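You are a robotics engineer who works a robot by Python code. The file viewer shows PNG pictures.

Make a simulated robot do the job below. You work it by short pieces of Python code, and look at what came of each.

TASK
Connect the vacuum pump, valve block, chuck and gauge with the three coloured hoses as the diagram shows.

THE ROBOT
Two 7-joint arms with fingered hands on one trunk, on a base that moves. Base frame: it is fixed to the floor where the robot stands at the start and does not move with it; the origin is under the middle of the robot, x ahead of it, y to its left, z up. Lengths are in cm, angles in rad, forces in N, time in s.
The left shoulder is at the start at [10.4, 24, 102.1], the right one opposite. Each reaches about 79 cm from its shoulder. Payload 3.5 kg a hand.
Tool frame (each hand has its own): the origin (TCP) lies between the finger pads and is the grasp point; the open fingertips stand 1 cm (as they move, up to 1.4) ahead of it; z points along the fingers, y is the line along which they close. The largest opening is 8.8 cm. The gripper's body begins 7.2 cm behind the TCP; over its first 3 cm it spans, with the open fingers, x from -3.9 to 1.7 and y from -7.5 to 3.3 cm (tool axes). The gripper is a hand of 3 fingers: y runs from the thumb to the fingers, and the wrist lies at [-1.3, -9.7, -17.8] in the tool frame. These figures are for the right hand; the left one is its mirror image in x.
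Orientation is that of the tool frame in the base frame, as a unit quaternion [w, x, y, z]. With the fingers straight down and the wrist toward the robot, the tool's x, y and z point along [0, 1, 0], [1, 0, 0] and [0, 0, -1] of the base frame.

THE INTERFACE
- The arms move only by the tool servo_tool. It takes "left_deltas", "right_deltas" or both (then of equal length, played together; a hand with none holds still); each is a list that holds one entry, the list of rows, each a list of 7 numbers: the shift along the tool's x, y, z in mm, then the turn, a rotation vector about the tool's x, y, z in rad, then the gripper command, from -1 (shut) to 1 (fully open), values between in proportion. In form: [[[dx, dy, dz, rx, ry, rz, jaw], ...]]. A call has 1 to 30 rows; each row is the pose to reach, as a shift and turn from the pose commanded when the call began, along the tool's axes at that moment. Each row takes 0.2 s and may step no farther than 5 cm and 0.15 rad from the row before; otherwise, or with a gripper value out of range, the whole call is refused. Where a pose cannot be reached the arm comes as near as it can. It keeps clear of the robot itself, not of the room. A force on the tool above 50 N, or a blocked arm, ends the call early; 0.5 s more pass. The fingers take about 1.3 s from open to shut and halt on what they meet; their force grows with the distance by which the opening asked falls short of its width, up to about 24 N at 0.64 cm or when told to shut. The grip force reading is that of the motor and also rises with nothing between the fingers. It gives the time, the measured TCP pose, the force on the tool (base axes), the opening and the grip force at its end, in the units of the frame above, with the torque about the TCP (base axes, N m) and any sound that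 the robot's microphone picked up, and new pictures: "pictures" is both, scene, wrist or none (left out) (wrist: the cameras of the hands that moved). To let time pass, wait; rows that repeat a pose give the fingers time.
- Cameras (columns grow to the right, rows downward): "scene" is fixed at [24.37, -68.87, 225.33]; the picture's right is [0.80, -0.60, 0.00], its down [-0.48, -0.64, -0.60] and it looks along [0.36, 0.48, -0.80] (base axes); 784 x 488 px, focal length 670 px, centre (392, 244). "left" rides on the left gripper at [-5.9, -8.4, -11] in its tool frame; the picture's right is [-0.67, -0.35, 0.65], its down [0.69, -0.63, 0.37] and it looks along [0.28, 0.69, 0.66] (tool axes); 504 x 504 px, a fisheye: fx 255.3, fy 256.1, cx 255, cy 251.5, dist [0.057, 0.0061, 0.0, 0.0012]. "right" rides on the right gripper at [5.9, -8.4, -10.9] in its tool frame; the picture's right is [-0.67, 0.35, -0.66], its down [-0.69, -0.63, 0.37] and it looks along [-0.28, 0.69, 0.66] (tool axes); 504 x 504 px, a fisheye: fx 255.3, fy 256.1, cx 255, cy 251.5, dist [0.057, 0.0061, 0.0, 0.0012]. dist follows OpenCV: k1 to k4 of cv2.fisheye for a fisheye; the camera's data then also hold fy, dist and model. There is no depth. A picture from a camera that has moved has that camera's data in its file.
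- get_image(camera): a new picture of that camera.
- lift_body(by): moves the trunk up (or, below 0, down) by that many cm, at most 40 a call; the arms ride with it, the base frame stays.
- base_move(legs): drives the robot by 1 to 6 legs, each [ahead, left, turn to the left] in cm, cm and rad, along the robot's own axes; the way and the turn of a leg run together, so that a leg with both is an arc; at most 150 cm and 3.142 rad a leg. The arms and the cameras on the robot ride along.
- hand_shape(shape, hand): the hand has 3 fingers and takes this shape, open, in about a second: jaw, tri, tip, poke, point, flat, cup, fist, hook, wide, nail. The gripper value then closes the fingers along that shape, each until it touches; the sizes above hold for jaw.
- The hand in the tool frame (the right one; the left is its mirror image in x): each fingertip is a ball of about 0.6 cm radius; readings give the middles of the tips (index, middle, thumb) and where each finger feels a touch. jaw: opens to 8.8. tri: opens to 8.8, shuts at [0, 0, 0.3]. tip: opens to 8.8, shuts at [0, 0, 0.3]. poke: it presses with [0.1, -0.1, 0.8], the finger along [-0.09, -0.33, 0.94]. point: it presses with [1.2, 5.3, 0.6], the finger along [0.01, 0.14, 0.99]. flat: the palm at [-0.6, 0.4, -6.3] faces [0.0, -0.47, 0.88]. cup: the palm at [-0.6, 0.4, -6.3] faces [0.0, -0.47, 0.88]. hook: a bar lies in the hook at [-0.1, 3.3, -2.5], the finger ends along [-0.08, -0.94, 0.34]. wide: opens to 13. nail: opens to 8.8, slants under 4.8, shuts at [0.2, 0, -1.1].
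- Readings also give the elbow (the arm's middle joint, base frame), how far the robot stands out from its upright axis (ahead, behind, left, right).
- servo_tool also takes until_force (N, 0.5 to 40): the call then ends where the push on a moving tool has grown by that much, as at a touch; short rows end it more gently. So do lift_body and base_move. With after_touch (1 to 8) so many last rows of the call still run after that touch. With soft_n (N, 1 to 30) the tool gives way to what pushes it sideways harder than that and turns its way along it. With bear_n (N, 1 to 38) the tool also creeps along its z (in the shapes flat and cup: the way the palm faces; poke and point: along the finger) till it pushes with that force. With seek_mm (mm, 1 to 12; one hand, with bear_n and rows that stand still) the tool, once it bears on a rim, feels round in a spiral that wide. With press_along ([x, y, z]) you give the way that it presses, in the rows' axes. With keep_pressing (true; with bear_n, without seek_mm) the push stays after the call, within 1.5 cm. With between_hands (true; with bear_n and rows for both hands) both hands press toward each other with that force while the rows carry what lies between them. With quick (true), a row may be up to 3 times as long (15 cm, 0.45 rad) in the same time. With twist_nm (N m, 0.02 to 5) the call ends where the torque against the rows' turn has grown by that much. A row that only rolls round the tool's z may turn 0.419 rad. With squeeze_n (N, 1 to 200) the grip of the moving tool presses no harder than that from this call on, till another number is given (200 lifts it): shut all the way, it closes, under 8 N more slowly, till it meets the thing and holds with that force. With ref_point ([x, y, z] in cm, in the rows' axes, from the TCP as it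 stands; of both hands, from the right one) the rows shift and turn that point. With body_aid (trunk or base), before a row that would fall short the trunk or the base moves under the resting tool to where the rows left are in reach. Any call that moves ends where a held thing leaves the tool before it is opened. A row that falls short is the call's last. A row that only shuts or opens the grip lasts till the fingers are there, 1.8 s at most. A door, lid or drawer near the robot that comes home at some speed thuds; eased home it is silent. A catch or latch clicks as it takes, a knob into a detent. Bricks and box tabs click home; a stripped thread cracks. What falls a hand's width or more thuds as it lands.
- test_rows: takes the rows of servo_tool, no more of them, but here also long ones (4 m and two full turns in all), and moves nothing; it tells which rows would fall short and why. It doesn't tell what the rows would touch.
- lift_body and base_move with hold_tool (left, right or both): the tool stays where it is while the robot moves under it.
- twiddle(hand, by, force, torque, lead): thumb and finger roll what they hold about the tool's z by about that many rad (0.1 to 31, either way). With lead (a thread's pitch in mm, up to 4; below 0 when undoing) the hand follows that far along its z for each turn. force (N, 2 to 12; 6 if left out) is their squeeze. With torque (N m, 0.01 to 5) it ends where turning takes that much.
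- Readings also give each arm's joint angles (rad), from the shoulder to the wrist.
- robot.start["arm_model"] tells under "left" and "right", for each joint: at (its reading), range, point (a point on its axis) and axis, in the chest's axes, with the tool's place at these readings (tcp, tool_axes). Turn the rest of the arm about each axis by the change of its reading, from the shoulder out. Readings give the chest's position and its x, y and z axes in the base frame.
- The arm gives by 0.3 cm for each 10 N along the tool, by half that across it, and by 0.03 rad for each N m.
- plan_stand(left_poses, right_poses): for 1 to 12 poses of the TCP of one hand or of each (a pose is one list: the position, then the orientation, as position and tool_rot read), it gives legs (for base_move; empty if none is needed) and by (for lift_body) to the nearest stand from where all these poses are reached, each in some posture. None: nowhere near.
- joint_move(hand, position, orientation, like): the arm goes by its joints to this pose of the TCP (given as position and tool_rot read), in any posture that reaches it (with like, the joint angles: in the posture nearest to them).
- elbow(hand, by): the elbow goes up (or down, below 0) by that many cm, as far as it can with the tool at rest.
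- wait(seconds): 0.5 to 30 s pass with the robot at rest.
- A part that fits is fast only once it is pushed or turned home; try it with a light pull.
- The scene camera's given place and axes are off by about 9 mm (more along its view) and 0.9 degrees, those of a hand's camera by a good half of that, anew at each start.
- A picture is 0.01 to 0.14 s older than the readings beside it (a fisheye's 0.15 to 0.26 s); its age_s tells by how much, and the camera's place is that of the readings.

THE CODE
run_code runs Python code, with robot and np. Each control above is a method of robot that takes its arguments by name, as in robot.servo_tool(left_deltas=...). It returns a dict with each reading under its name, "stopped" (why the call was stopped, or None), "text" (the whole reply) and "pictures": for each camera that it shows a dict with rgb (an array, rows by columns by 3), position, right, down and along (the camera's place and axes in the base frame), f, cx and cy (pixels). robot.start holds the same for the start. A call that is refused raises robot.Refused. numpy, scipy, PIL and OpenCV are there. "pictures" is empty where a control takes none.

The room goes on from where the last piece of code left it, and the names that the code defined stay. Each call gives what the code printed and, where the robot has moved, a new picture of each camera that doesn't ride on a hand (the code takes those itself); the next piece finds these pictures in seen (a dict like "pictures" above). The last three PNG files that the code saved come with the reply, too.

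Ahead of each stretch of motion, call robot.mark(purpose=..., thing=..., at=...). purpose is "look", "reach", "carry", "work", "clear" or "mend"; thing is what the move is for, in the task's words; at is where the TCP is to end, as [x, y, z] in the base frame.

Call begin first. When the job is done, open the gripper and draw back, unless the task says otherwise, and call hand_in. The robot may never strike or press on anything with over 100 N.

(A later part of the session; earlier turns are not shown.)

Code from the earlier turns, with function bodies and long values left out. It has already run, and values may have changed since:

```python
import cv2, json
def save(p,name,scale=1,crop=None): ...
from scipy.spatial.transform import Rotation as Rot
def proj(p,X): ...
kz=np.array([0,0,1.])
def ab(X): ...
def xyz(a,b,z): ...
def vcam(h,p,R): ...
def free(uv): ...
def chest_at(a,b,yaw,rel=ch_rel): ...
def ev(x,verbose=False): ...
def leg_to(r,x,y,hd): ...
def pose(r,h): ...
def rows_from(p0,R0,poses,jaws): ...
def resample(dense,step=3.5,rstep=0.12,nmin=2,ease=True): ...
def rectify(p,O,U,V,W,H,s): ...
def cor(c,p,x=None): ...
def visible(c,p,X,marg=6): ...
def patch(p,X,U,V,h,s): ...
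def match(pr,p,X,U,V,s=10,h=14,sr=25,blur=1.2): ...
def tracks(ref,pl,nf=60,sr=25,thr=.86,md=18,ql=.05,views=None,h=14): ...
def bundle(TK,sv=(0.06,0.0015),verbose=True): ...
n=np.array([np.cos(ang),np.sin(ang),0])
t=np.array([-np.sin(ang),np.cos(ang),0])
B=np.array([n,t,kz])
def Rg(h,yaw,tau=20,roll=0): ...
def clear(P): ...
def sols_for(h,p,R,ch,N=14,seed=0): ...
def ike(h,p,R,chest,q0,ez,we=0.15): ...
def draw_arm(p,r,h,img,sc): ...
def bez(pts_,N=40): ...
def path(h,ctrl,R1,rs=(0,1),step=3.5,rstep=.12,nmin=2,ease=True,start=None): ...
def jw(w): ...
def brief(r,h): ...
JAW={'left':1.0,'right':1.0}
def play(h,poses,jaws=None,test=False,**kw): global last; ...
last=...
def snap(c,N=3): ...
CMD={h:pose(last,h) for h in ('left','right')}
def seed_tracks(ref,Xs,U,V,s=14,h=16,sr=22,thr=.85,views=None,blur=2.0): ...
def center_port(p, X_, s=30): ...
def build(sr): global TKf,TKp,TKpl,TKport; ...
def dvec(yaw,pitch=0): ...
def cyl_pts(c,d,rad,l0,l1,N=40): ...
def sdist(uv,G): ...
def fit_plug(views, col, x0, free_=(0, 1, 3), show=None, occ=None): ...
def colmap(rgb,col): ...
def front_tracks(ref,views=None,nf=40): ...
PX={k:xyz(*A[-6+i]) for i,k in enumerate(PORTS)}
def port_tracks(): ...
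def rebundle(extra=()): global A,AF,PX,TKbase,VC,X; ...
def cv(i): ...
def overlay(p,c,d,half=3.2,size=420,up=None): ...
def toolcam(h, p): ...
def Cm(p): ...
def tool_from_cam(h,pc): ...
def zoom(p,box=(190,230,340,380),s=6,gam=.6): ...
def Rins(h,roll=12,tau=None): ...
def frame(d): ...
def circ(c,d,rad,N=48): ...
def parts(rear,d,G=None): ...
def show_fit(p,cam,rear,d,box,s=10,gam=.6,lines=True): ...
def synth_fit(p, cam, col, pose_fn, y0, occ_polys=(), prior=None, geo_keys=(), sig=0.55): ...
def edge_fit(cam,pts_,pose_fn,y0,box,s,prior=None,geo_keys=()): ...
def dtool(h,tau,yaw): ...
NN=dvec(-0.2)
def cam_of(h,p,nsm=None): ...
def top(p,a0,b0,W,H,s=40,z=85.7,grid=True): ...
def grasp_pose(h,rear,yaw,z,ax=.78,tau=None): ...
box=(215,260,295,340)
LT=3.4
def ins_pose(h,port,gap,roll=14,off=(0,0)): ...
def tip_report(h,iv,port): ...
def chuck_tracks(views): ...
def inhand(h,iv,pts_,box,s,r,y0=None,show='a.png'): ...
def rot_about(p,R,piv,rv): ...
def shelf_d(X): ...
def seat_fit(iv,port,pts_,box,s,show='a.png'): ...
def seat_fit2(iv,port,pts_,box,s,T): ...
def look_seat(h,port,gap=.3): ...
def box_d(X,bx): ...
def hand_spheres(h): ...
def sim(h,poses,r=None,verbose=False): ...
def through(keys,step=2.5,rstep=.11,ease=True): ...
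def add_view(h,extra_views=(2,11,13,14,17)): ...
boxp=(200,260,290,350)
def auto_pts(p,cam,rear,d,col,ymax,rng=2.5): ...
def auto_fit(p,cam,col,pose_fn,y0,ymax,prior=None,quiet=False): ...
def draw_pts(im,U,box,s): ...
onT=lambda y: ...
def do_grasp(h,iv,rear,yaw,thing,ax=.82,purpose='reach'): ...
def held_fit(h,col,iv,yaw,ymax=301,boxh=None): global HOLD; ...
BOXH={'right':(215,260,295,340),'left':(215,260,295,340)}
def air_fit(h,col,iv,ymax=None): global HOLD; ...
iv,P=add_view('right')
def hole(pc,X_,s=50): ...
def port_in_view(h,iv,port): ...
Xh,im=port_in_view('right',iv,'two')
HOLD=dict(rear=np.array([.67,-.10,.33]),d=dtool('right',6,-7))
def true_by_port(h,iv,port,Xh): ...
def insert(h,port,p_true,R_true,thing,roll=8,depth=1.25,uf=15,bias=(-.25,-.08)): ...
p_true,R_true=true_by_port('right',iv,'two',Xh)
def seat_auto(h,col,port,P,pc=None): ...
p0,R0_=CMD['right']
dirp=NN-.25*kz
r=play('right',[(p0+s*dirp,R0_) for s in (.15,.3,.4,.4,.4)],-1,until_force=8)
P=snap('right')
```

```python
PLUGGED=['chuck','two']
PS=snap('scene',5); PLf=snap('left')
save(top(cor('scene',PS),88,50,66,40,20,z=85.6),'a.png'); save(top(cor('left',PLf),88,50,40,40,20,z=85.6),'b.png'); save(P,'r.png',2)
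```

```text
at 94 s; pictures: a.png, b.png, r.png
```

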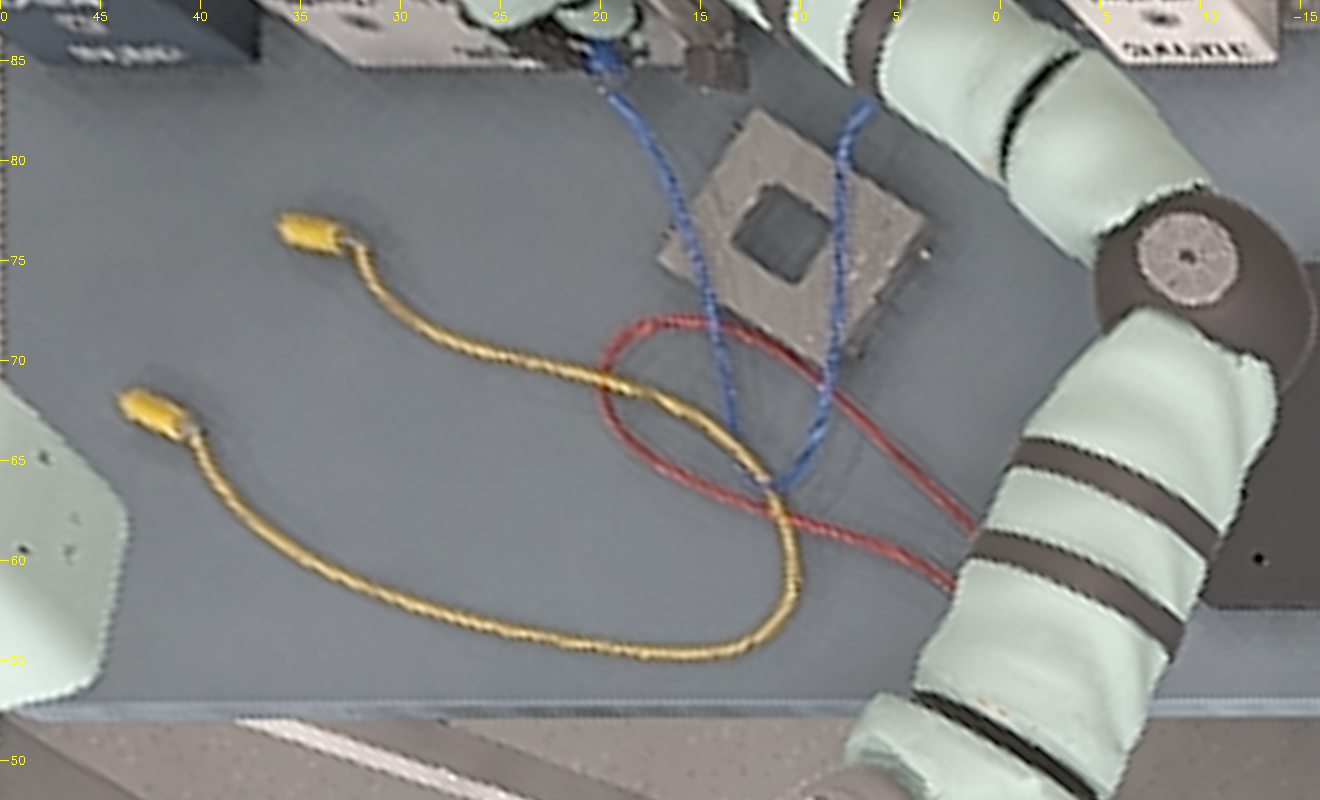

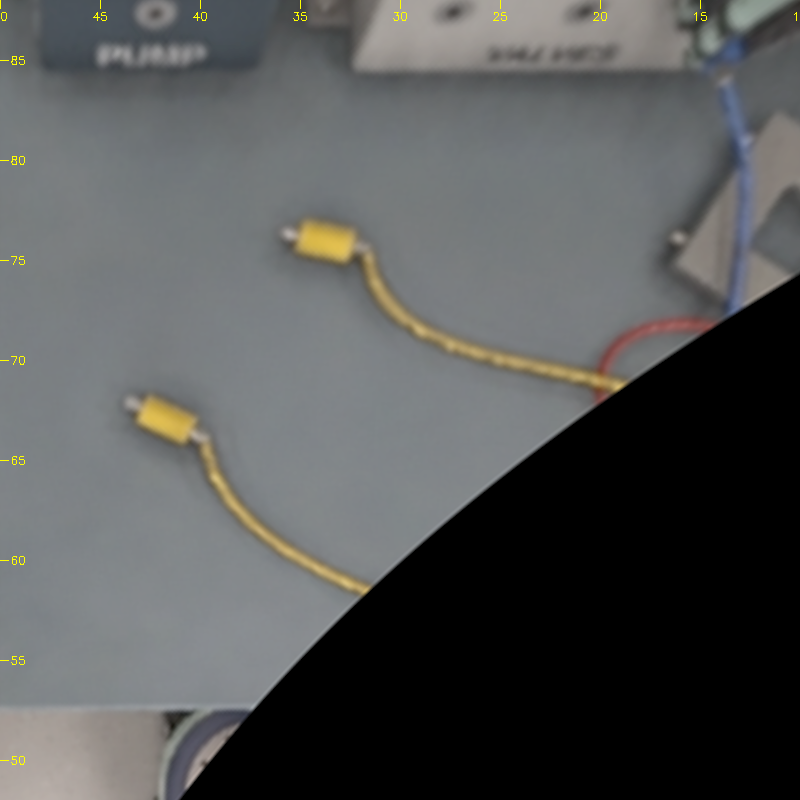

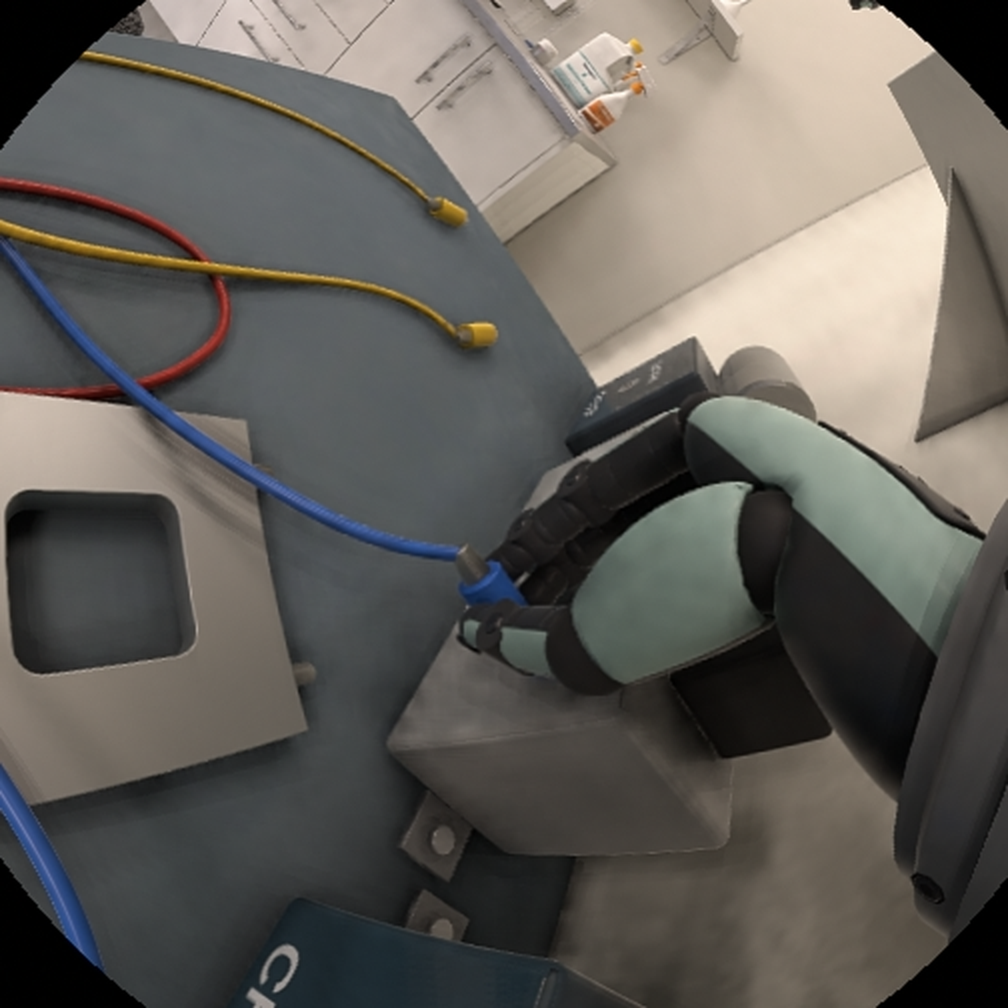

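```python
vs=[cor('left',PLf),cor('scene',PS),cor('right',P)]
xy2=fit_plug(vs,'yellow',(76.1,33.9,85.7,80),(0,1,3),show='a.png'); print(xy2)
xy1=fit_plug(vs,'yellow',(67.3,41.9,85.7,64),(0,1,3),show='b.png'); print(xy1)
rear=xyz(*xy2[:3])-1.3*dvec(xy2[3])
p0,R0_=CMD['right']; pm,Rm=pose(last,'right'); prel=pm-.3*NN
pre=[(prel,R0_),(prel,R0_),(prel+.8*kz-.7*n,Rg('right',4,8,9))]
k1=(xyz(80.4,17.8,92),Rg('right',4,9,14))
p_clear=pre+through([pre[-1],k1],step=1.6,ease=False)
rr=sim('right',p_clear)
for yw in (80,72,65):
    g,Rk=grasp_pose('right',rear,yw,86.15,ax=.82)
    poses=through([k1,(xyz(77,24,91.8),Rg('right',25,9,15)),(g+3.8*kz-1*t,Rg('right',yw-4,7,6)),(g+1.2*kz,Rk)],step=2.8)
    print(yw,end=' '); r2=sim('right',poses+[(g,Rk)],rr)
```

```text
[76.05 33.91 85.7  77.63  0.    0.7   2.6 ]
[67.1  41.84 85.7  64.12  0.    0.7   2.6 ]
sim: rows 5 shelf 1.9 box (np.float64(0.47), 'valves', 9, 0) other arm 36.1 ik 0.00 elbow zmin 101 jmargin 0.68 end E [ 65. -20. 101.] W [ 80.   4. 107.] q [ 1.44  0.85 -0.89  1.72  2.08 -1.13 -0.32]
80 sim: rows 16 shelf 1.9 box (np.float64(0.79), 'knobs', 11, 15) other arm 22.6 ik 0.38 elbow zmin 100 jmargin 0.02 end E [ 62.  13. 105.] W [ 85.  31. 104.] q [ 1.93 -0.19 -1.04  0.19  2.77 -2.31 -1.32]
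72 sim: rows 14 shelf 1.9 box (np.float64(1.58), 'valves', 11, 13) other arm 23.2 ik 0.00 elbow zmin 100 jmargin 0.07 end E [ 65.   9. 104.] W [ 85.  30. 104.] q [ 1.84 -0.07 -1.02  0.46  2.66 -2.15 -1.18]
65 sim: rows 13 shelf 1.9 box (np.float64(2.44), 'valves', 11, 12) other arm 23.6 ik 0.00 elbow zmin 100 jmargin 0.17 end E [ 66.   7. 103.] W [ 85.  28. 104.] q [ 1.79  0.02 -1.02  0.65  2.58 -2.   -1.08]
at 94 s; pictures: a.png, b.png
```

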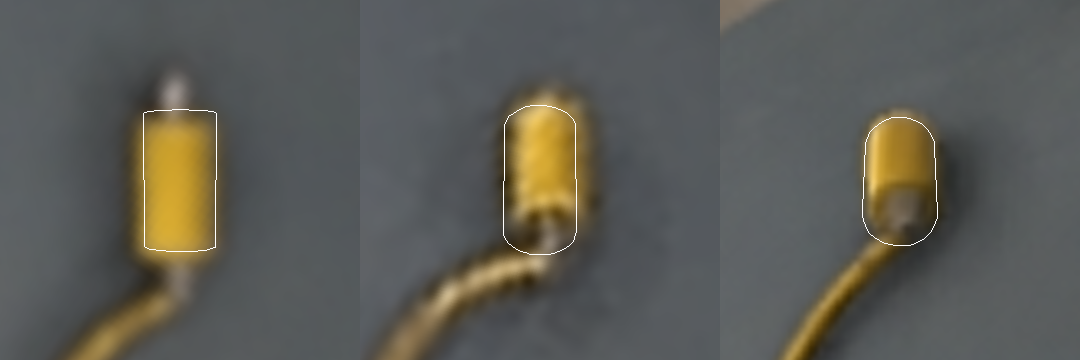

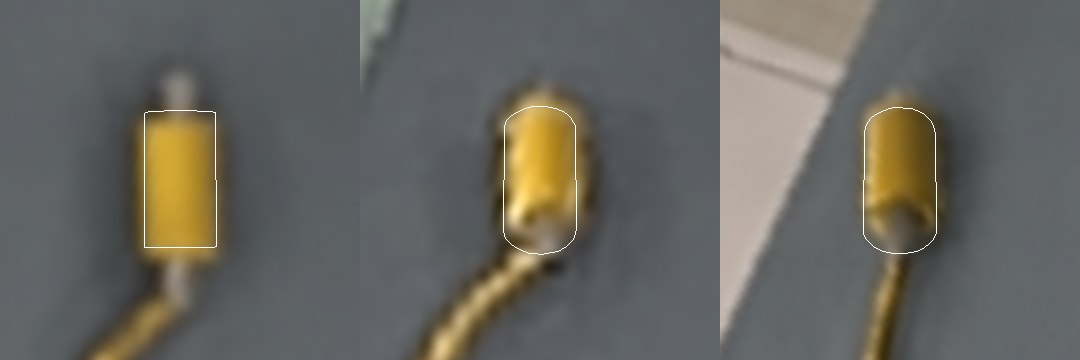

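```python
robot.mark(purpose='clear',thing='blue hose',at=k1[0].round(1).tolist())
r=play('right',p_clear,[-1]+[jw(2.8)]*(len(p_clear)-1))
yaw=67; cen=xyz(76.05,34.0,85.7); g,Rk=grasp_pose('right',cen-1.3*dvec(yaw),yaw,86.15,ax=.85)
pm,Rm=pose(r,'right'); CMD['right']=(pm,Rm)
poses=through([(pm,Rm),(xyz(77,24,91.8),Rg('right',25,9,15)),(g+3.8*kz-1*t,Rg('right',yaw-4,7,6)),(g+1.3*kz,Rk)],step=2.8)
sim('right',poses); tr=play('right',poses,test=True)
if 'every row' in tr['text']:
    robot.mark(purpose='reach',thing='yellow hose',at=g.round(1).tolist())
    r=play('right',poses,jw(2.8))
    iv,P=add_view('right'); rr0=cen-1.3*dvec(78)
    y,U=auto_fit(P,cv(iv),'yellow',onT,[ab(rr0)[0],ab(rr0)[1],78],315)
    save(draw_pts(show_fit(P,cv(iv),*onT(y),boxp,8),U,boxp,8),'a.png'); save(P,'r.png',2)
```

```text
right t 96.9 stopped None | tcp [80.36 17.63 92.11] F [0.31 0.06 0.  ] T [ 0.03 -0.02  0.  ] open 2.59 grip 0.0 | q [ 1.45  0.86 -0.91  1.74  2.08 -1.12 -0.32] E [ 65. -20. 102.] chest z 105.47
    right joints allow a turn about the tool's z of: [2.094, -1.571]
    tips [[0.46, 1.98, 0.28], [-0.85, 1.96, 0.32], [0.08, -2.08, 0.3]]
sim: rows 13 shelf 1.9 box (np.float64(2.97), 'knobs', 11, 12) other arm 22.9 ik 0.00 elbow zmin 100 jmargin 0.14 end E [ 66.   7. 104.] W [ 84.  29. 105.] q [ 1.82  0.02 -1.03  0.66  2.63 -2.03 -1.07]
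13 every row is in reach
right fingertips at the last pose, as now bent (base frame): [[68.7, 43.5, 87.1], [69.1, 44.9, 87.3], [72.7, 42.8, 87.1]]
right t 100.6 stopped None | tcp [75.92 33.66 87.38] F [-0.38 -0.56 -0.8 ] T [-0.01  0.03  0.01] open 2.59 grip 0.2 | q [ 1.82  0.01 -1.01  0.65  2.62 -2.04 -1.07] E [ 66.   7. 104.] chest z 105.42
    right joints allow a turn about the tool's z of: [3.316, 0.0]
    tips [[0.46, 1.98, 0.28], [-0.85, 1.96, 0.32], [0.08, -2.08, 0.3]]
view 36 tracks 3 true tcp [75.91 33.78 87.41] true-cmd [ 0.04  0.19 -0.04] rot [ 0.02  0.18 -0.05]
auto n {'sl': 49, 'barb': 16} rms 0.29 y [75.94 32.76 78.49]
at 101 s; pictures: scene, a.png, r.png
```

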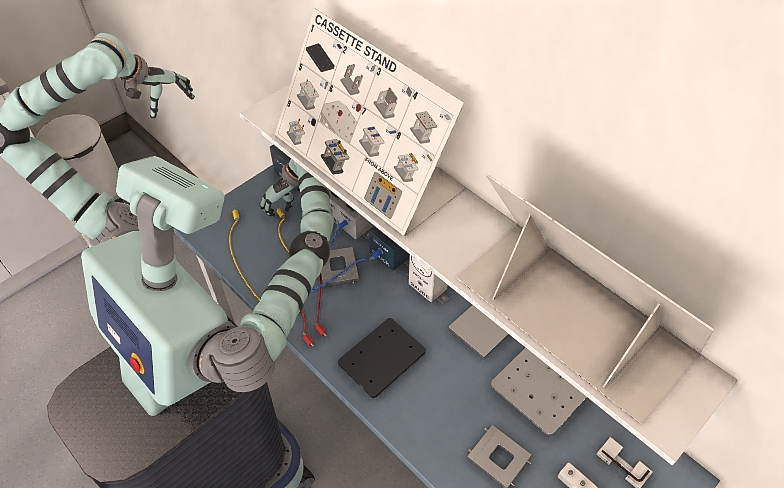

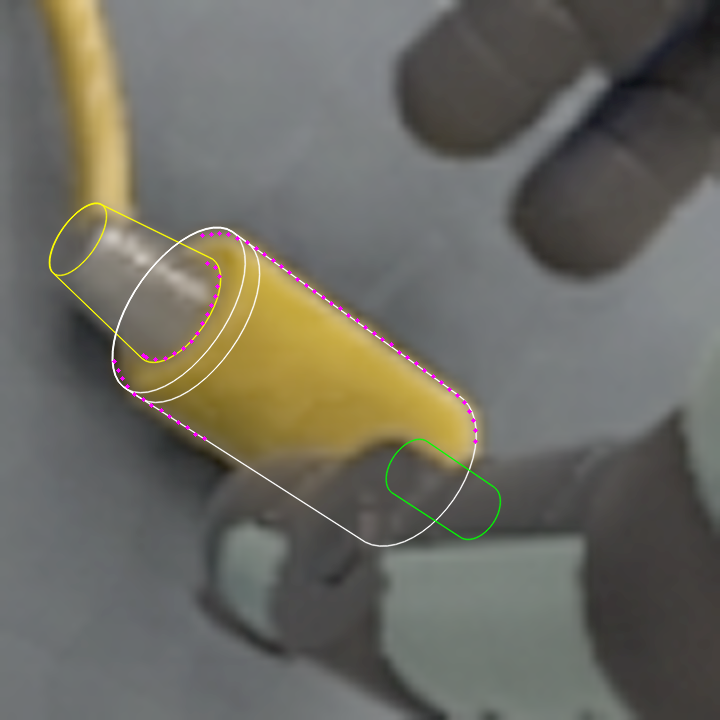

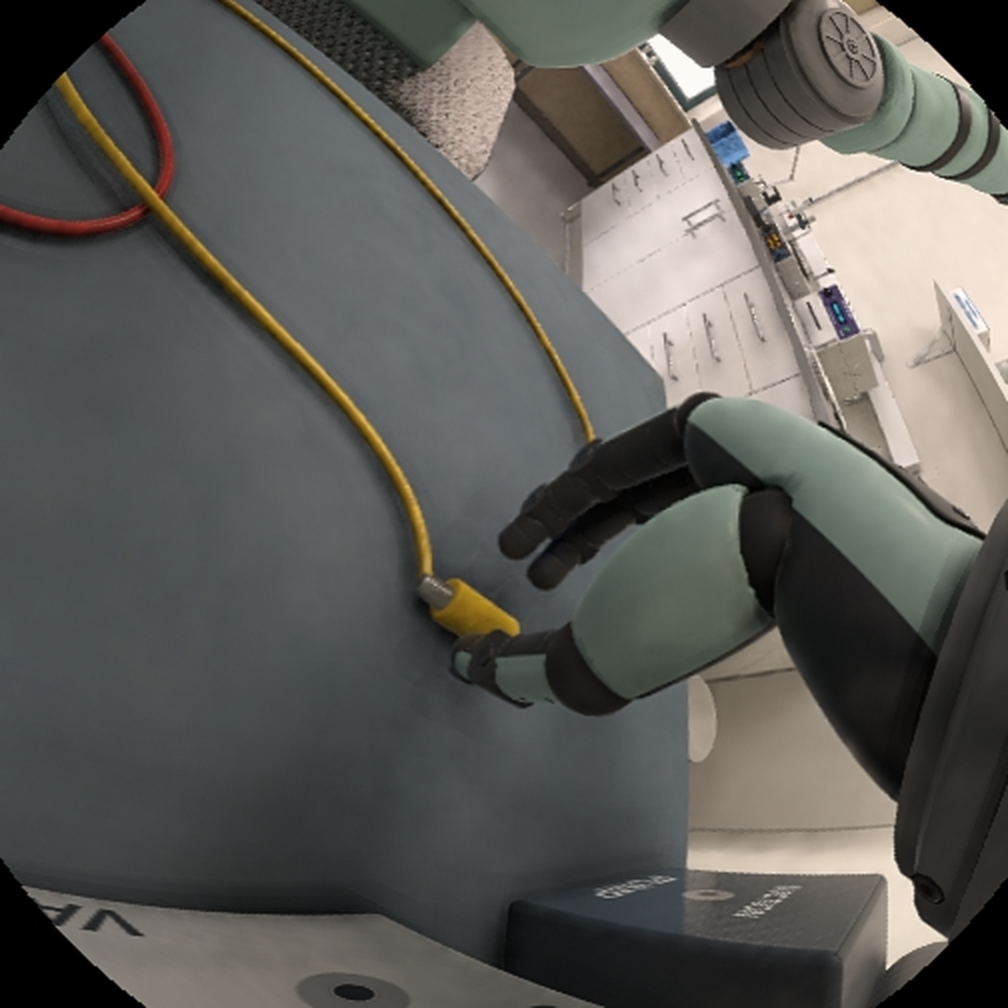

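```python
rear,d=onT(y); pnt=rear+.9*d
r=do_grasp('right',iv,pnt-.9*dvec(68),68,'yellow hose',ax=.9)
iv,P=add_view('right'); im=held_fit('right','yellow',iv,67); save(im,'a.png')
```

```text
right t 101.4 stopped None | tcp [75.98 33.63 86.  ] F [-0.42  0.66  0.6 ] T [ 0.01 -0.   -0.01] open 2.59 grip 0.0 | q [ 1.8  -0.01 -1.01  0.61  2.6  -2.05 -1.1 ] E [ 65.   7. 103.] chest z 105.42
    right joints allow a turn about the tool's z of: [3.316, 0.0]
    tips [[0.46, 1.98, 0.28], [-0.85, 1.96, 0.32], [0.08, -2.08, 0.3]]
right t 103.1 stopped None | tcp [75.92 33.78 86.19] F [-2.82  0.78  6.9 ] T [ 0.01  0.12 -0.03] open 0.98 grip 9.2 | q [ 1.8  -0.02 -1.01  0.6   2.61 -2.05 -1.11] E [ 65.   8. 104.] chest z 105.44
    right_touch: [[0.83, 1.14, 0.98], -, [0.07, -0.82, 0.4]]
    right joints allow a turn about the tool's z of: [3.316, 0.0]
    tips [[0.58, 1.08, 0.39], [-0.87, 1.15, 0.26], [0.02, -1.33, 0.3]]
view 37 tracks 4 true tcp [75.86 33.63 86.18] true-cmd [-0.21 -0.03  0.15] rot [-0.04  0.51 -0.08]
auto n {'sl': 34, 'barb': 16} rms 0.32 y [75.39 32.83 70.13]
Traceback (most recent call last):
  File "code74", line 4, in <module>
    iv,P=add_view('right'); im=held_fit('right','yellow',iv,67); save(im,'a.png')
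                               ~~~~~~~~^^^^^^^^^^^^^^^^^^^^^^^^
  File "code65", line 14, in held_fit
    rear,d=onT(y); HOLD=dict(rear=Rt.T@(rear-pt),d=Rt.T@d); T=np.array(last[h+'_touch'],float)
                                                              ~~~~~~~~^^^^^^^^^^^^^^^^^^^^^^^^
ValueError: setting an array element with a sequence. The requested array has an inhomogeneous shape after 1 dimensions. The detected shape was (3,) + inhomogeneous part.
at 103 s; pictures: scene
```

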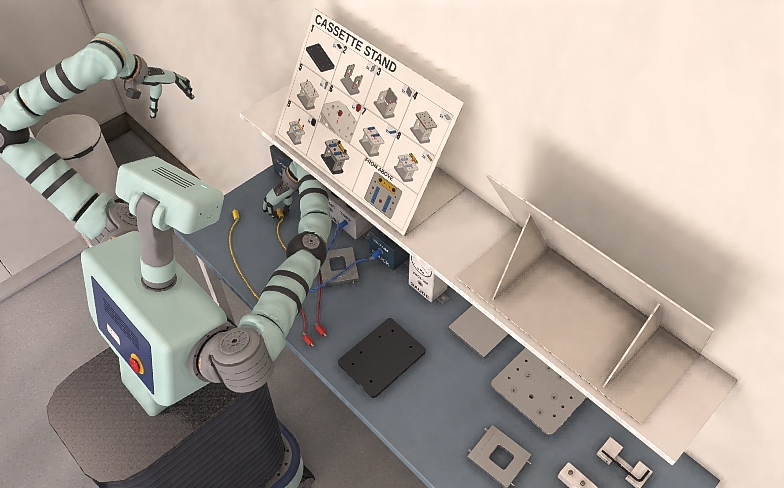

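```python
P_before=P
p0,R0_=CMD['right']
r=play('right',[(p0+.1*kz,R0_)]*4,-1,squeeze_n=14)
iv,P=add_view('right'); save(np.hstack([zoom(P_before,box,9),zoom(P,box,9)]),'a.png')
```

```text
right t 104.0 stopped None | tcp [76.07 33.76 86.21] F [-1.1   0.85  2.  ] T [ 0.02  0.02 -0.01] open 0.51 grip 13.8 | q [ 1.81 -0.01 -1.01  0.6   2.61 -2.05 -1.11] E [ 66.   7. 103.] chest z 105.41
    right_touch: [[0.55, 0.7, 0.48], [-0.9, 0.85, 0.45], [0.0, -0.62, 0.42]]
    right joints allow a turn about the tool's z of: [3.316, 0.0]
    tips [[0.55, 1.08, 0.42], [-0.86, 1.08, 0.45], [-0.03, -1.0, 0.31]]
view 38 tracks 6 true tcp [75.96 33.71 86.13] true-cmd [-0.12  0.06  0.  ] rot [-0.01  0.24 -0.06]
at 104 s; pictures: scene, a.png
```

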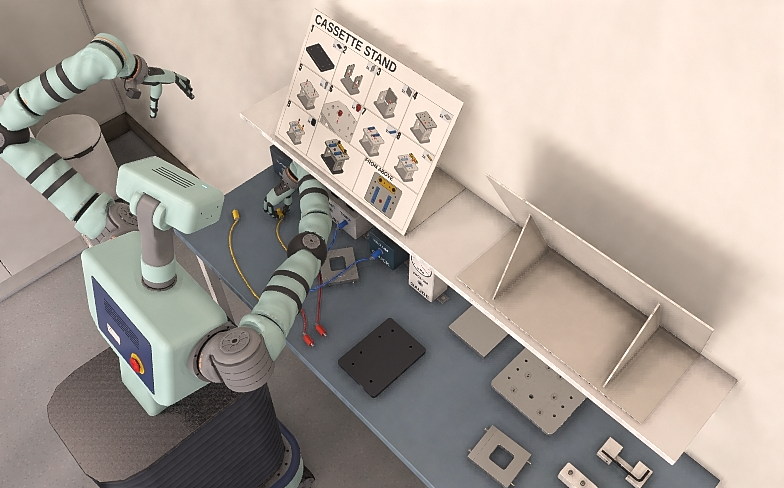

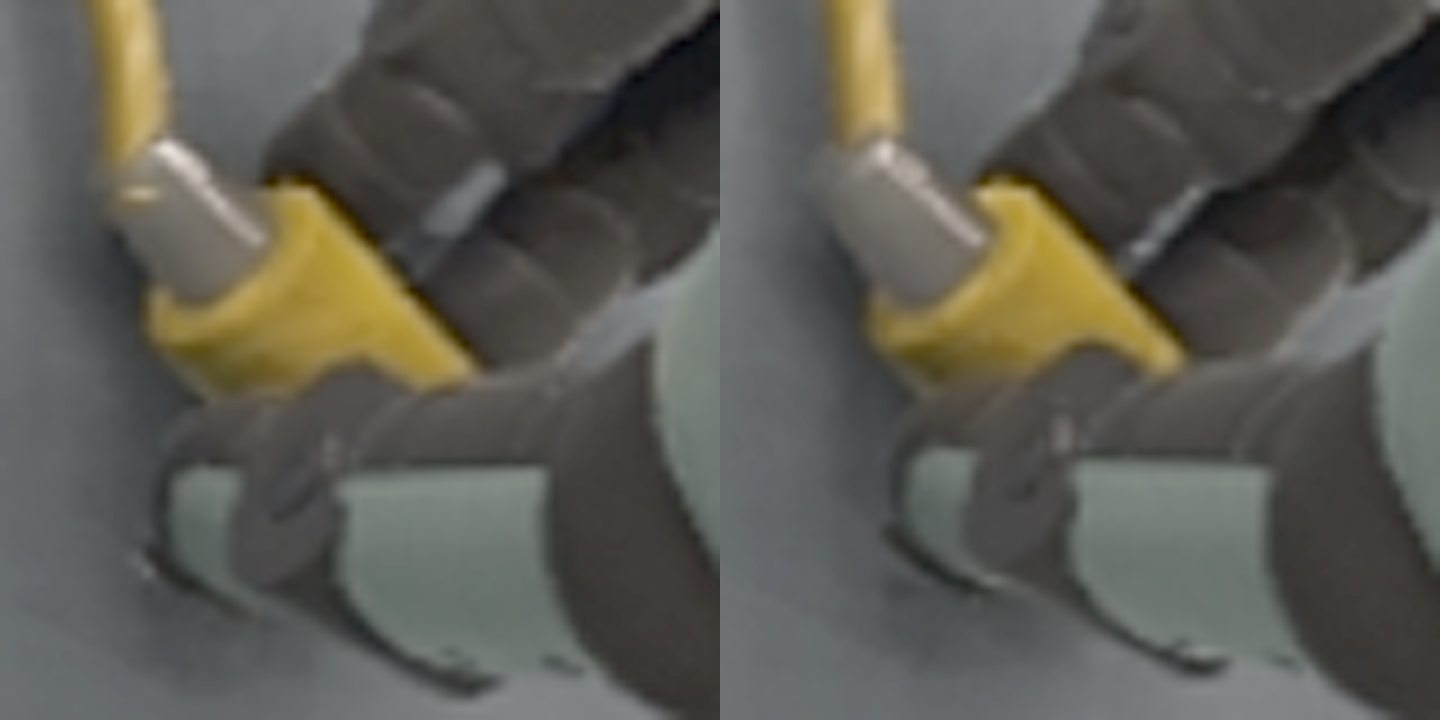

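```python
im=held_fit('right','yellow',iv,68,ymax=296); save(im,'a.png')
def ins_pose(h,port,gap,roll=14,off=(0,0),lean=None):
    lean=LEAN.get(port,0) if lean is None else lean
    R=Rins(h,roll); a=R@HOLD['d']; ax=np.cross(a,NN); R=Rot.from_rotvec(ax/np.linalg.norm(ax)*np.arcsin(np.linalg.norm(ax))).as_matrix()@R
    R=Rot.from_rotvec(-t*np.radians(lean)).as_matrix()@R
    tip=HOLD['rear']+LT*HOLD['d']
    return PX[port]-gap*NN+off[0]*t+off[1]*kz-R@tip,R
LEAN={'gauge':3}
for roll in (14,20,26):
    print(roll,end=' '); rr=sim('right',[ins_pose('right','two',3.6,roll)]+[ins_pose('right','gauge',g_,roll) for g_ in (3.6,1,-1.15)])
p0,R0_=pose(last,'right'); CMD['right']=(p0-.08*kz,R0_)
pi_,Ri_=ins_pose('right','gauge',3.6,20)
poses=through([(p0,R0_),(p0+2*kz-.3*t-.2*n,R0_),(xyz(74,28,91.3),Rg('right',50,7,12)),(xyz(73.5,16,93),Rg('right',20,8,20)),(xyz(74.5,2,92.8),Rg('right',0,9,20)),(xyz(77,-7.5,90.8),Ri_),(pi_,Ri_)],step=2.3,rstep=.11)
rr=sim('right',poses,verbose=True); tr=play('right',poses,test=True)
```

```text
auto n {'sl': 24, 'barb': 16} rms 0.38 y [75.52 32.87 70.91]
in tool rear [0.99 0.08 0.32] d [-0.99  0.05  0.12] | touch mid y 0.08 yaw 0.10
14 sim: rows 4 shelf 4.0 box (np.float64(-0.32), 'gauge', 9, 3) other arm 37.1 ik 0.00 elbow zmin 90 jmargin 0.45 end E [ 56. -27.  92.] W [ 82. -24. 105.] q [ 0.88  0.94 -0.03  1.5   2.38 -1.93 -0.49]
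20 sim: rows 4 shelf 5.6 box (np.float64(-0.32), 'gauge', 9, 3) other arm 37.8 ik 0.00 elbow zmin 88 jmargin 0.40 end E [ 56. -27.  91.] W [ 82. -25. 103.] q [ 0.85  0.91  0.02  1.46  2.43 -1.92 -0.53]
26 sim: rows 4 shelf 7.2 box (np.float64(-0.31), 'gauge', 9, 3) other arm 38.5 ik 0.00 elbow zmin 86 jmargin 0.35 end E [ 55. -26.  90.] W [ 82. -27. 101.] q [ 0.83  0.87  0.06  1.42  2.49 -1.93 -0.57]
[76.  33.6 87.5] W [ 85.  29. 105.] E [ 66.   7. 104.] [ 1.82  0.   -1.01  0.62  2.63 -2.07 -1.08] clr 3.7 (np.float64(2.68), 'knobs', 11, 0)
[75.6 32.9 89. ] W [ 85.  28. 106.] E [ 67.   5. 104.] [ 1.8   0.08 -1.    0.76  2.65 -2.02 -0.99] clr 2.5 (np.float64(3.6), 'knobs', 11, 1)
[74.9 31.4 90.1] W [ 84.  25. 107.] E [ 68.   1. 103.] [ 1.73  0.2  -0.98  0.96  2.64 -1.92 -0.89] clr 2.1 (np.float64(4.31), 'knobs', 4, 2)
[74.3 29.5 90.9] W [ 84.  21. 107.] E [ 69.  -2. 102.] [ 1.67  0.31 -0.95  1.13  2.63 -1.83 -0.81] clr 2.0 (np.float64(4.49), 'knobs', 4, 3)
[74.  27.6 91.4] W [ 83.  18. 107.] E [ 69.  -6. 101.] [ 1.6   0.4  -0.92  1.27  2.6  -1.74 -0.75] clr 2.2 (np.float64(4.48), 'knobs', 4, 4)
[73.8 25.3 91.9] W [ 82.  15. 107.] E [ 68.  -9. 100.] [ 1.54  0.51 -0.89  1.42  2.54 -1.64 -0.69] clr 2.0 (np.float64(4.98), 'knobs', 4, 5)
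[73.7 23.1 92.3] W [ 81.  11. 107.] E [ 67. -13.  99.] [ 1.48  0.6  -0.85  1.55  2.49 -1.55 -0.64] clr 2.0 (np.float64(5.6), 'disc', 4, 6)
[73.6 20.8 92.7] W [ 80.   8. 107.] E [ 66. -16.  98.] [ 1.42  0.69 -0.82  1.66  2.45 -1.47 -0.59] clr 2.0 (np.float64(5.56), 'disc', 4, 7)
[73.5 18.6 92.9] W [ 79.   5. 107.] E [ 65. -19.  98.] [ 1.36  0.78 -0.77  1.76  2.41 -1.39 -0.55] clr 2.2 (np.float64(6.01), 'disc', 4, 8)
[73.5 16.3 93. ] W [ 78.   2. 106.] E [ 63. -22.  98.] [ 1.29  0.87 -0.73  1.85  2.37 -1.31 -0.51] clr 2.5 (np.float64(5.69), 'gauge', 4, 9)
[73.5 14.  93. ] W [ 77.  -1. 106.] E [ 62. -24.  98.] [ 1.23  0.95 -0.69  1.91  2.35 -1.28 -0.5 ] clr 2.5 (np.float64(4.87), 'gauge', 4, 10)
[73.6 11.7 93. ] W [ 76.  -3. 106.] E [ 60. -26.  98.] [ 1.18  1.02 -0.65  1.95  2.35 -1.25 -0.49] clr 2.5 (np.float64(4.66), 'gauge', 4, 11)
[73.8  9.5 93. ] W [ 75.  -6. 106.] E [ 59. -28.  98.] [ 1.13  1.09 -0.61  1.98  2.35 -1.22 -0.5 ] clr 2.6 (np.float64(5.01), 'gauge', 4, 12)
[73.9  7.2 92.9] W [ 75.  -8. 106.] E [ 57. -29.  99.] [ 1.07  1.16 -0.56  2.01  2.35 -1.2  -0.51] clr 2.7 (np.float64(5.63), 'gauge', 4, 13)
[74.2  4.9 92.9] W [ 74. -10. 106.] E [ 55. -31.  99.] [ 1.    1.22 -0.51  2.03  2.36 -1.17 -0.53] clr 2.8 (np.float64(6.24), 'gauge', 4, 14)
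[74.4  2.7 92.8] W [ 73. -13. 106.] E [ 53. -32. 100.] [ 0.93  1.28 -0.46  2.04  2.38 -1.14 -0.55] clr 3.0 (np.float64(6.83), 'gauge', 4, 15)
[74.7  0.4 92.7] W [ 73. -15. 106.] E [ 52. -33. 100.] [ 0.87  1.33 -0.41  2.02  2.43 -1.15 -0.6 ] clr 3.2 (np.float64(6.87), 'gauge', 4, 16)
[75.1 -1.8 92.3] W [ 73. -17. 106.] E [ 50. -33. 100.] [ 0.81  1.35 -0.36  1.98  2.49 -1.19 -0.67] clr 3.5 (np.float64(6.83), 'gauge', 4, 17)
[75.7 -3.9 91.8] W [ 74. -19. 105.] E [ 50. -34. 100.] [ 0.76  1.37 -0.33  1.93  2.54 -1.22 -0.73] clr 3.9 (np.float64(6.71), 'gauge', 3, 18)
[76.4 -6.  91.2] W [ 74. -21. 105.] E [ 49. -34. 100.] [ 0.73  1.37 -0.3   1.87  2.59 -1.27 -0.78] clr 4.4 (np.float64(6.12), 'gauge', 3, 19)
[77.3 -8.  90.6] W [ 75. -23. 104.] E [ 49. -34. 100.] [ 0.71  1.37 -0.3   1.8   2.63 -1.32 -0.83] clr 5.0 (np.float64(5.68), 'gauge', 3, 20)
[78.4 -9.4 90. ] W [ 76. -25. 103.] E [ 49. -34.  99.] [ 0.73  1.35 -0.31  1.72  2.65 -1.37 -0.86] clr 5.5 (np.float64(5.03), 'gauge', 9, 21)
[ 79.  -10.   89.7] W [ 77. -25. 103.] E [ 50. -34.  99.] [ 0.74  1.34 -0.32  1.68  2.66 -1.4  -0.87] clr 5.8 (np.float64(4.43), 'gauge', 9, 22)
sim: rows 23 shelf 2.0 box (np.float64(2.68), 'knobs', 11, 0) other arm 22.9 ik 0.00 elbow zmin 98 jmargin 0.21 end E [ 50. -34.  99.] W [ 77. -25. 103.] q [ 0.74  1.34 -0.32  1.68  2.66 -1.4  -0.87]
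23 every row is in reach
right fingertips at the last pose, as now bent (base frame): [[79.0, 1.6, 89.5], [80.4, 1.7, 89.7], [79.7, -0.3, 89.0]]
at 104 s; pictures: scene, a.png
```

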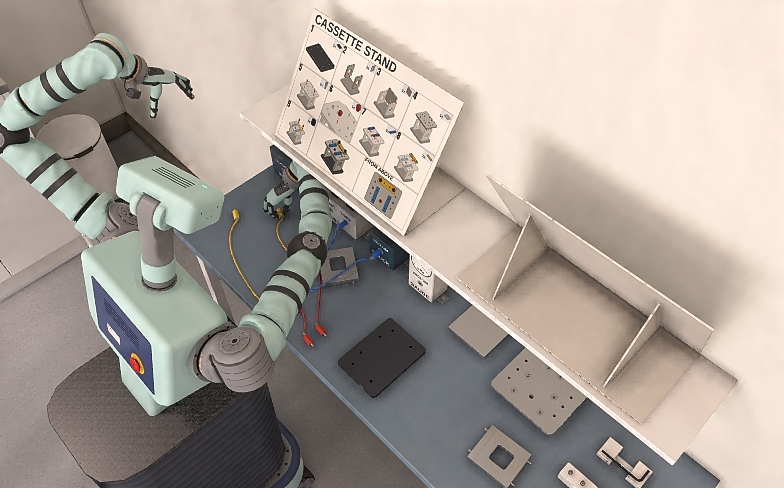

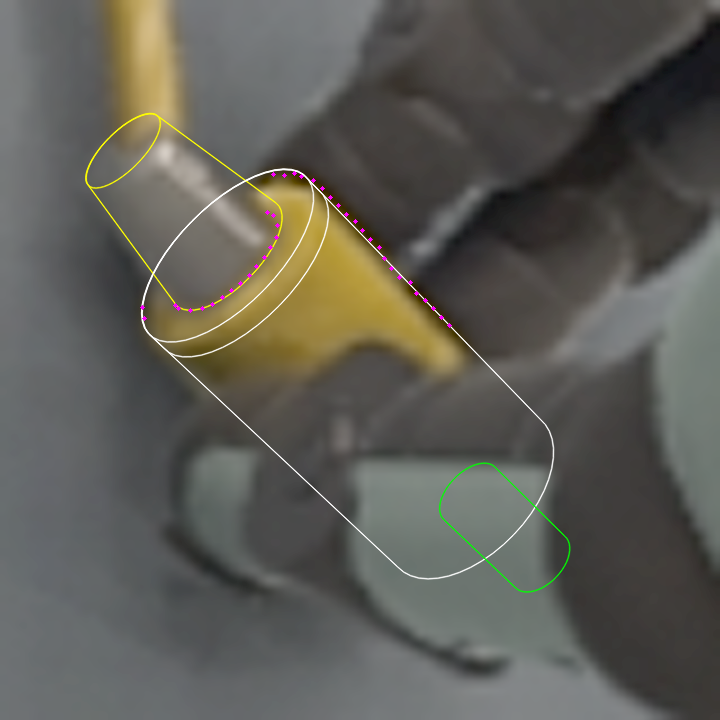

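```python
import inspect
print(len(poses)); print(ab(poses[0][0]), ab(poses[-1][0])); print(CMD['right'], JAW)
```

```text
23
[75.97 33.64 87.45] [ 78.98 -10.    89.75]
(array([70.93, 43.53, 86.13]), array([[-0.25, -0.97,  0.03],
       [-0.96,  0.25,  0.12],
       [-0.12,  0.  , -0.99]])) {'left': 1.0, 'right': -1.0}
at 104 s; pictures: none, as the robot has not moved
```

```python
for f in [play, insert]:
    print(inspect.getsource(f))
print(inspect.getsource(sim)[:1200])
for p,R in poses: print(ab(p).round(1))
```

```text
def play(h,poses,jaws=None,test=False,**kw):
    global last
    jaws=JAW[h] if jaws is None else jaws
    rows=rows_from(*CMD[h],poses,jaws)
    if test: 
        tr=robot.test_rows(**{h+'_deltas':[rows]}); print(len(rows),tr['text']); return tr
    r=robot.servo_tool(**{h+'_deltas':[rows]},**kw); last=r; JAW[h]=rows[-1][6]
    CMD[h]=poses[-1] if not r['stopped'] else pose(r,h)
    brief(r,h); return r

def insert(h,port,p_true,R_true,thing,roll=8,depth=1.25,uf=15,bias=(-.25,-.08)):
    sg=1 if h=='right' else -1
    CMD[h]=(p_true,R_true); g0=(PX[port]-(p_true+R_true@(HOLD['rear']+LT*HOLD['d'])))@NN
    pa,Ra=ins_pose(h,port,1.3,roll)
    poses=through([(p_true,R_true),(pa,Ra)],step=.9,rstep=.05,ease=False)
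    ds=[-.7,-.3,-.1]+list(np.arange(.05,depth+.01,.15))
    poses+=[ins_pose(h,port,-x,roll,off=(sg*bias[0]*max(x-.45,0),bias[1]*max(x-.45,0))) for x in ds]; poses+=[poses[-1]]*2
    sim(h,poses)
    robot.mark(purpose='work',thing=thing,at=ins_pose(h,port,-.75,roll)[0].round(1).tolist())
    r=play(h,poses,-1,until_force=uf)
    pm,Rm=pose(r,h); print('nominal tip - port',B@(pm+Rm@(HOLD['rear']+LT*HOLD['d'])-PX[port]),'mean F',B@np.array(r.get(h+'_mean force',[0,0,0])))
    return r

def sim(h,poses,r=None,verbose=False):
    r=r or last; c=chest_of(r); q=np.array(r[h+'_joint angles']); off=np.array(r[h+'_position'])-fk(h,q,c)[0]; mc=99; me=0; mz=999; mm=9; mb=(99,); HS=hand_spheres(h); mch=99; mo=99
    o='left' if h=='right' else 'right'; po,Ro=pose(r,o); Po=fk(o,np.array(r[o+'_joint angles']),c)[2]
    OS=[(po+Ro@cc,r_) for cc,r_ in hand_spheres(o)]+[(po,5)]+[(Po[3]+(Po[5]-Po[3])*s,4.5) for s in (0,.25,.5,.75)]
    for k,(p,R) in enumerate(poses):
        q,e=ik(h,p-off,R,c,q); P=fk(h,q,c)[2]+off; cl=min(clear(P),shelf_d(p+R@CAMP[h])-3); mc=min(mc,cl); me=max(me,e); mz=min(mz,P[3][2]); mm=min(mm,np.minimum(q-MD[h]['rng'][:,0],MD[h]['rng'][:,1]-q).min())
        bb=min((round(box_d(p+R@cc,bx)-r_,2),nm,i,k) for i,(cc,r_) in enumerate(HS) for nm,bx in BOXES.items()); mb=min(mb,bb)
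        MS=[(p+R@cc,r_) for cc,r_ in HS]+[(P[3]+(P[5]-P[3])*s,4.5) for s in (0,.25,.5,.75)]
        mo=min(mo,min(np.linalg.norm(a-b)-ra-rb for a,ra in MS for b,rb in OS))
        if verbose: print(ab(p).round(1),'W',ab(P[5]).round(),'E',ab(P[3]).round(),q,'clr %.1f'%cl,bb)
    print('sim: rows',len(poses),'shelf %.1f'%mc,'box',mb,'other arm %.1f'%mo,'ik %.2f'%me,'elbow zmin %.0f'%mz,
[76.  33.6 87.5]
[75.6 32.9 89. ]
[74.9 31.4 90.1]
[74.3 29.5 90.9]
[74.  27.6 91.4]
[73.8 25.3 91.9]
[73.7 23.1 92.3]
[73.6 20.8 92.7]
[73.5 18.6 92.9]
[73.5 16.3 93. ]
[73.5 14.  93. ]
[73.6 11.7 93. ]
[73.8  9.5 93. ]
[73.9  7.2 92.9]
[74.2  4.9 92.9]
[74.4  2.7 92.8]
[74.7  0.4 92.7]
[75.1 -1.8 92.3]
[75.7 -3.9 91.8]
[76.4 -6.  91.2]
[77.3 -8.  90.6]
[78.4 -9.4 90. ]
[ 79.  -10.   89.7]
at 104 s; pictures: none, as the robot has not moved
```

```python
robot.mark(purpose='carry',thing='yellow hose',at=poses[-1][0].round(1).tolist())
r=play('right',poses,-1)
iv,P=add_view('right')
im1=air_fit('right','yellow',iv)
Xh,im2=port_in_view('right',iv,'gauge')
save(P['rgb'],'a.png'); save(im1,'b.png'); save(im2,'c.png')
```

```text
right t 109.5 stopped None | tcp [ 78.83 -10.13  89.69] F [ 0.43 -0.56  0.  ] T [ 0.   -0.04 -0.02] open 0.48 grip 14.0 | q [ 0.74  1.34 -0.33  1.68  2.66 -1.38 -0.88] E [ 49. -34. 100.] chest z 105.56
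    right_touch: [[0.54, 0.72, 0.37], [-0.91, 0.69, 0.5], [-0.02, -0.59, 0.41]]
    right joints allow a turn about the tool's z of: [0.873, -0.698]
    tips [[0.5, 1.06, 0.41], [-0.88, 1.03, 0.27], [-0.03, -1.0, 0.31]]
view 39 tracks 0 true tcp [ 78.93 -10.06  89.68] true-cmd [-0.05 -0.06 -0.07] rot [ 0.3   0.02 -0.02]
auto n {'sl': 29, 'barb': 15} rms 0.40 y [ 0.97  0.06  0.38  5.92 -1.32]
in tool rear [0.97 0.06 0.38] d [-0.99 -0.02  0.1 ] tip [-2.41 -0.01  0.73] | touch mid y 0.06 yaw -1.2
hole seen [85.06 -9.63 89.49] map [85.06 -9.74 89.51]
at 110 s; pictures: scene, a.png, b.png, c.png
```

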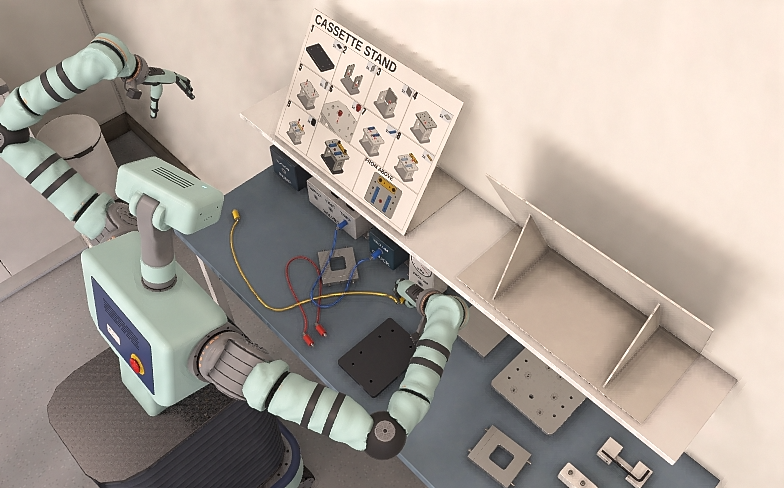

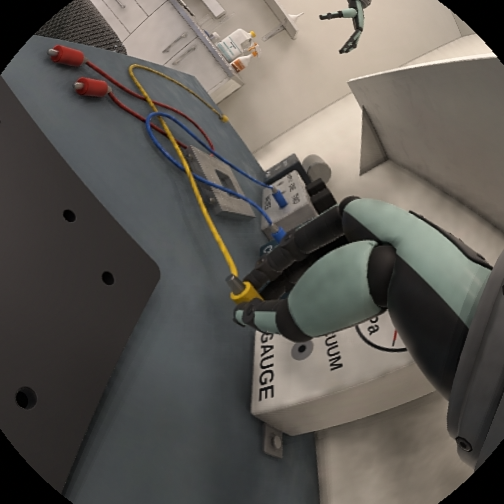

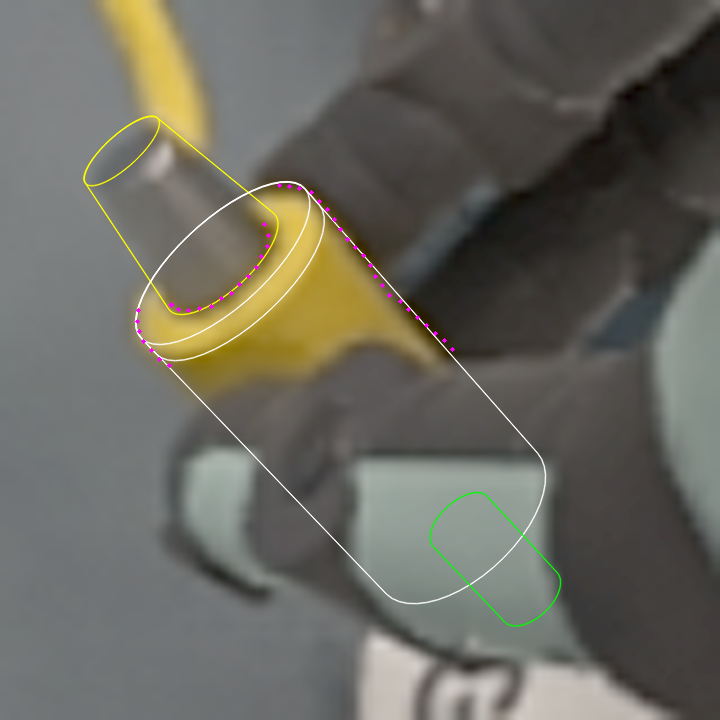

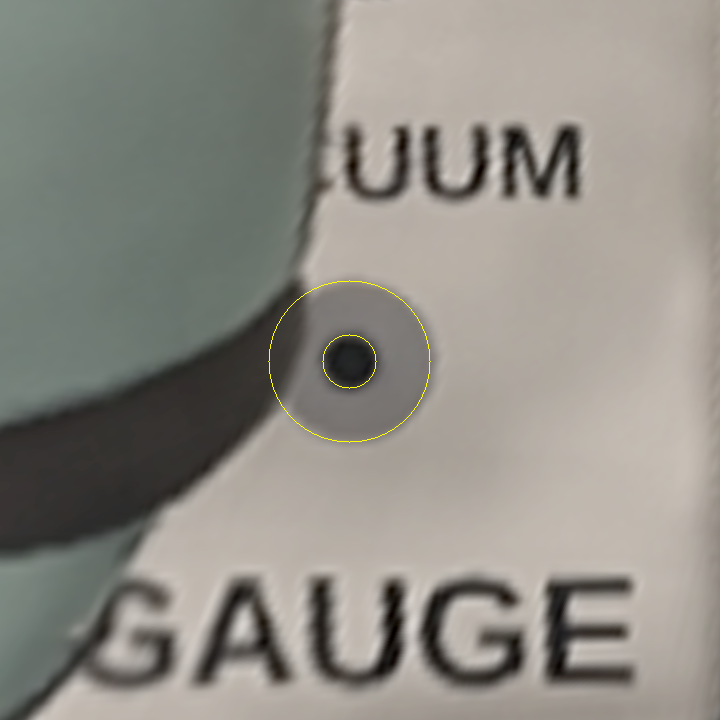

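```python
HOLD=dict(rear=np.array([.93,.05,.37]),d=dtool('right',6.2,-1.0))
print(HOLD, HOLD['rear']+LT*HOLD['d'])
p_true,R_true=true_by_port('right',iv,'gauge',Xh)
r=insert('right','gauge',p_true,R_true,'yellow hose',roll=20,depth=1.65,uf=17,bias=(-.2,0))
P=snap('right'); save(P['rgb'],'a.png'); save(zoom(P['rgb'],boxp,8) if False else cv2.resize(P['rgb'][240:370,190:320],None,fx=6,fy=6,interpolation=cv2.INTER_CUBIC),'b.png')
```

```text
{'rear': array([0.93, 0.05, 0.37]), 'd': array([-0.99, -0.02,  0.11])} [-2.45 -0.01  0.74]
true tcp [ 78.94 -10.16  89.69] reading [ 78.83 -10.13  89.69] cmd [ 78.98 -10.    89.75]
sim: rows 19 shelf 5.7 box (np.float64(-0.57), 'gauge', 9, 16) other arm 61.0 ik 0.00 elbow zmin 98 jmargin 0.18 end E [ 55. -31.  98.] W [ 83. -25. 103.] q [ 0.98  1.19 -0.45  1.39  2.68 -1.6  -0.89]
right t 113.0 stopped stopped in row 13 (right hand): the force on the tool changed by as much as was asked; the commanded pose now lies on the row's line, as far along as the tool got | tcp [82.73 -9.83 89.86] F [-8.43 -1.19  1.6 ] T [-0.03  0.   -0.03] open 0.68 grip 14.2 | q [ 0.94  1.21 -0.43  1.46  2.68 -1.57 -0.89] E [ 54. -31.  98.] chest z 105.75
    right_touch: [[0.75, 0.87, 0.39], [-0.9, 0.59, 0.52], [0.34, -0.52, 0.24]]
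    right joints allow a turn about the tool's z of: [1.047, -0.524]
    stopped in row 13 (right hand): the force on the tool changed by as much as was asked; the commanded pose now lies on the row's line, as far along as the tool got
    tips [[0.57, 1.09, 0.46], [-0.88, 1.03, 0.27], [0.29, -0.92, 0.19]]
nominal tip - port [0.2  0.11 0.05] mean F [0. 0. 0.]
at 113 s; pictures: scene, a.png, b.png
```

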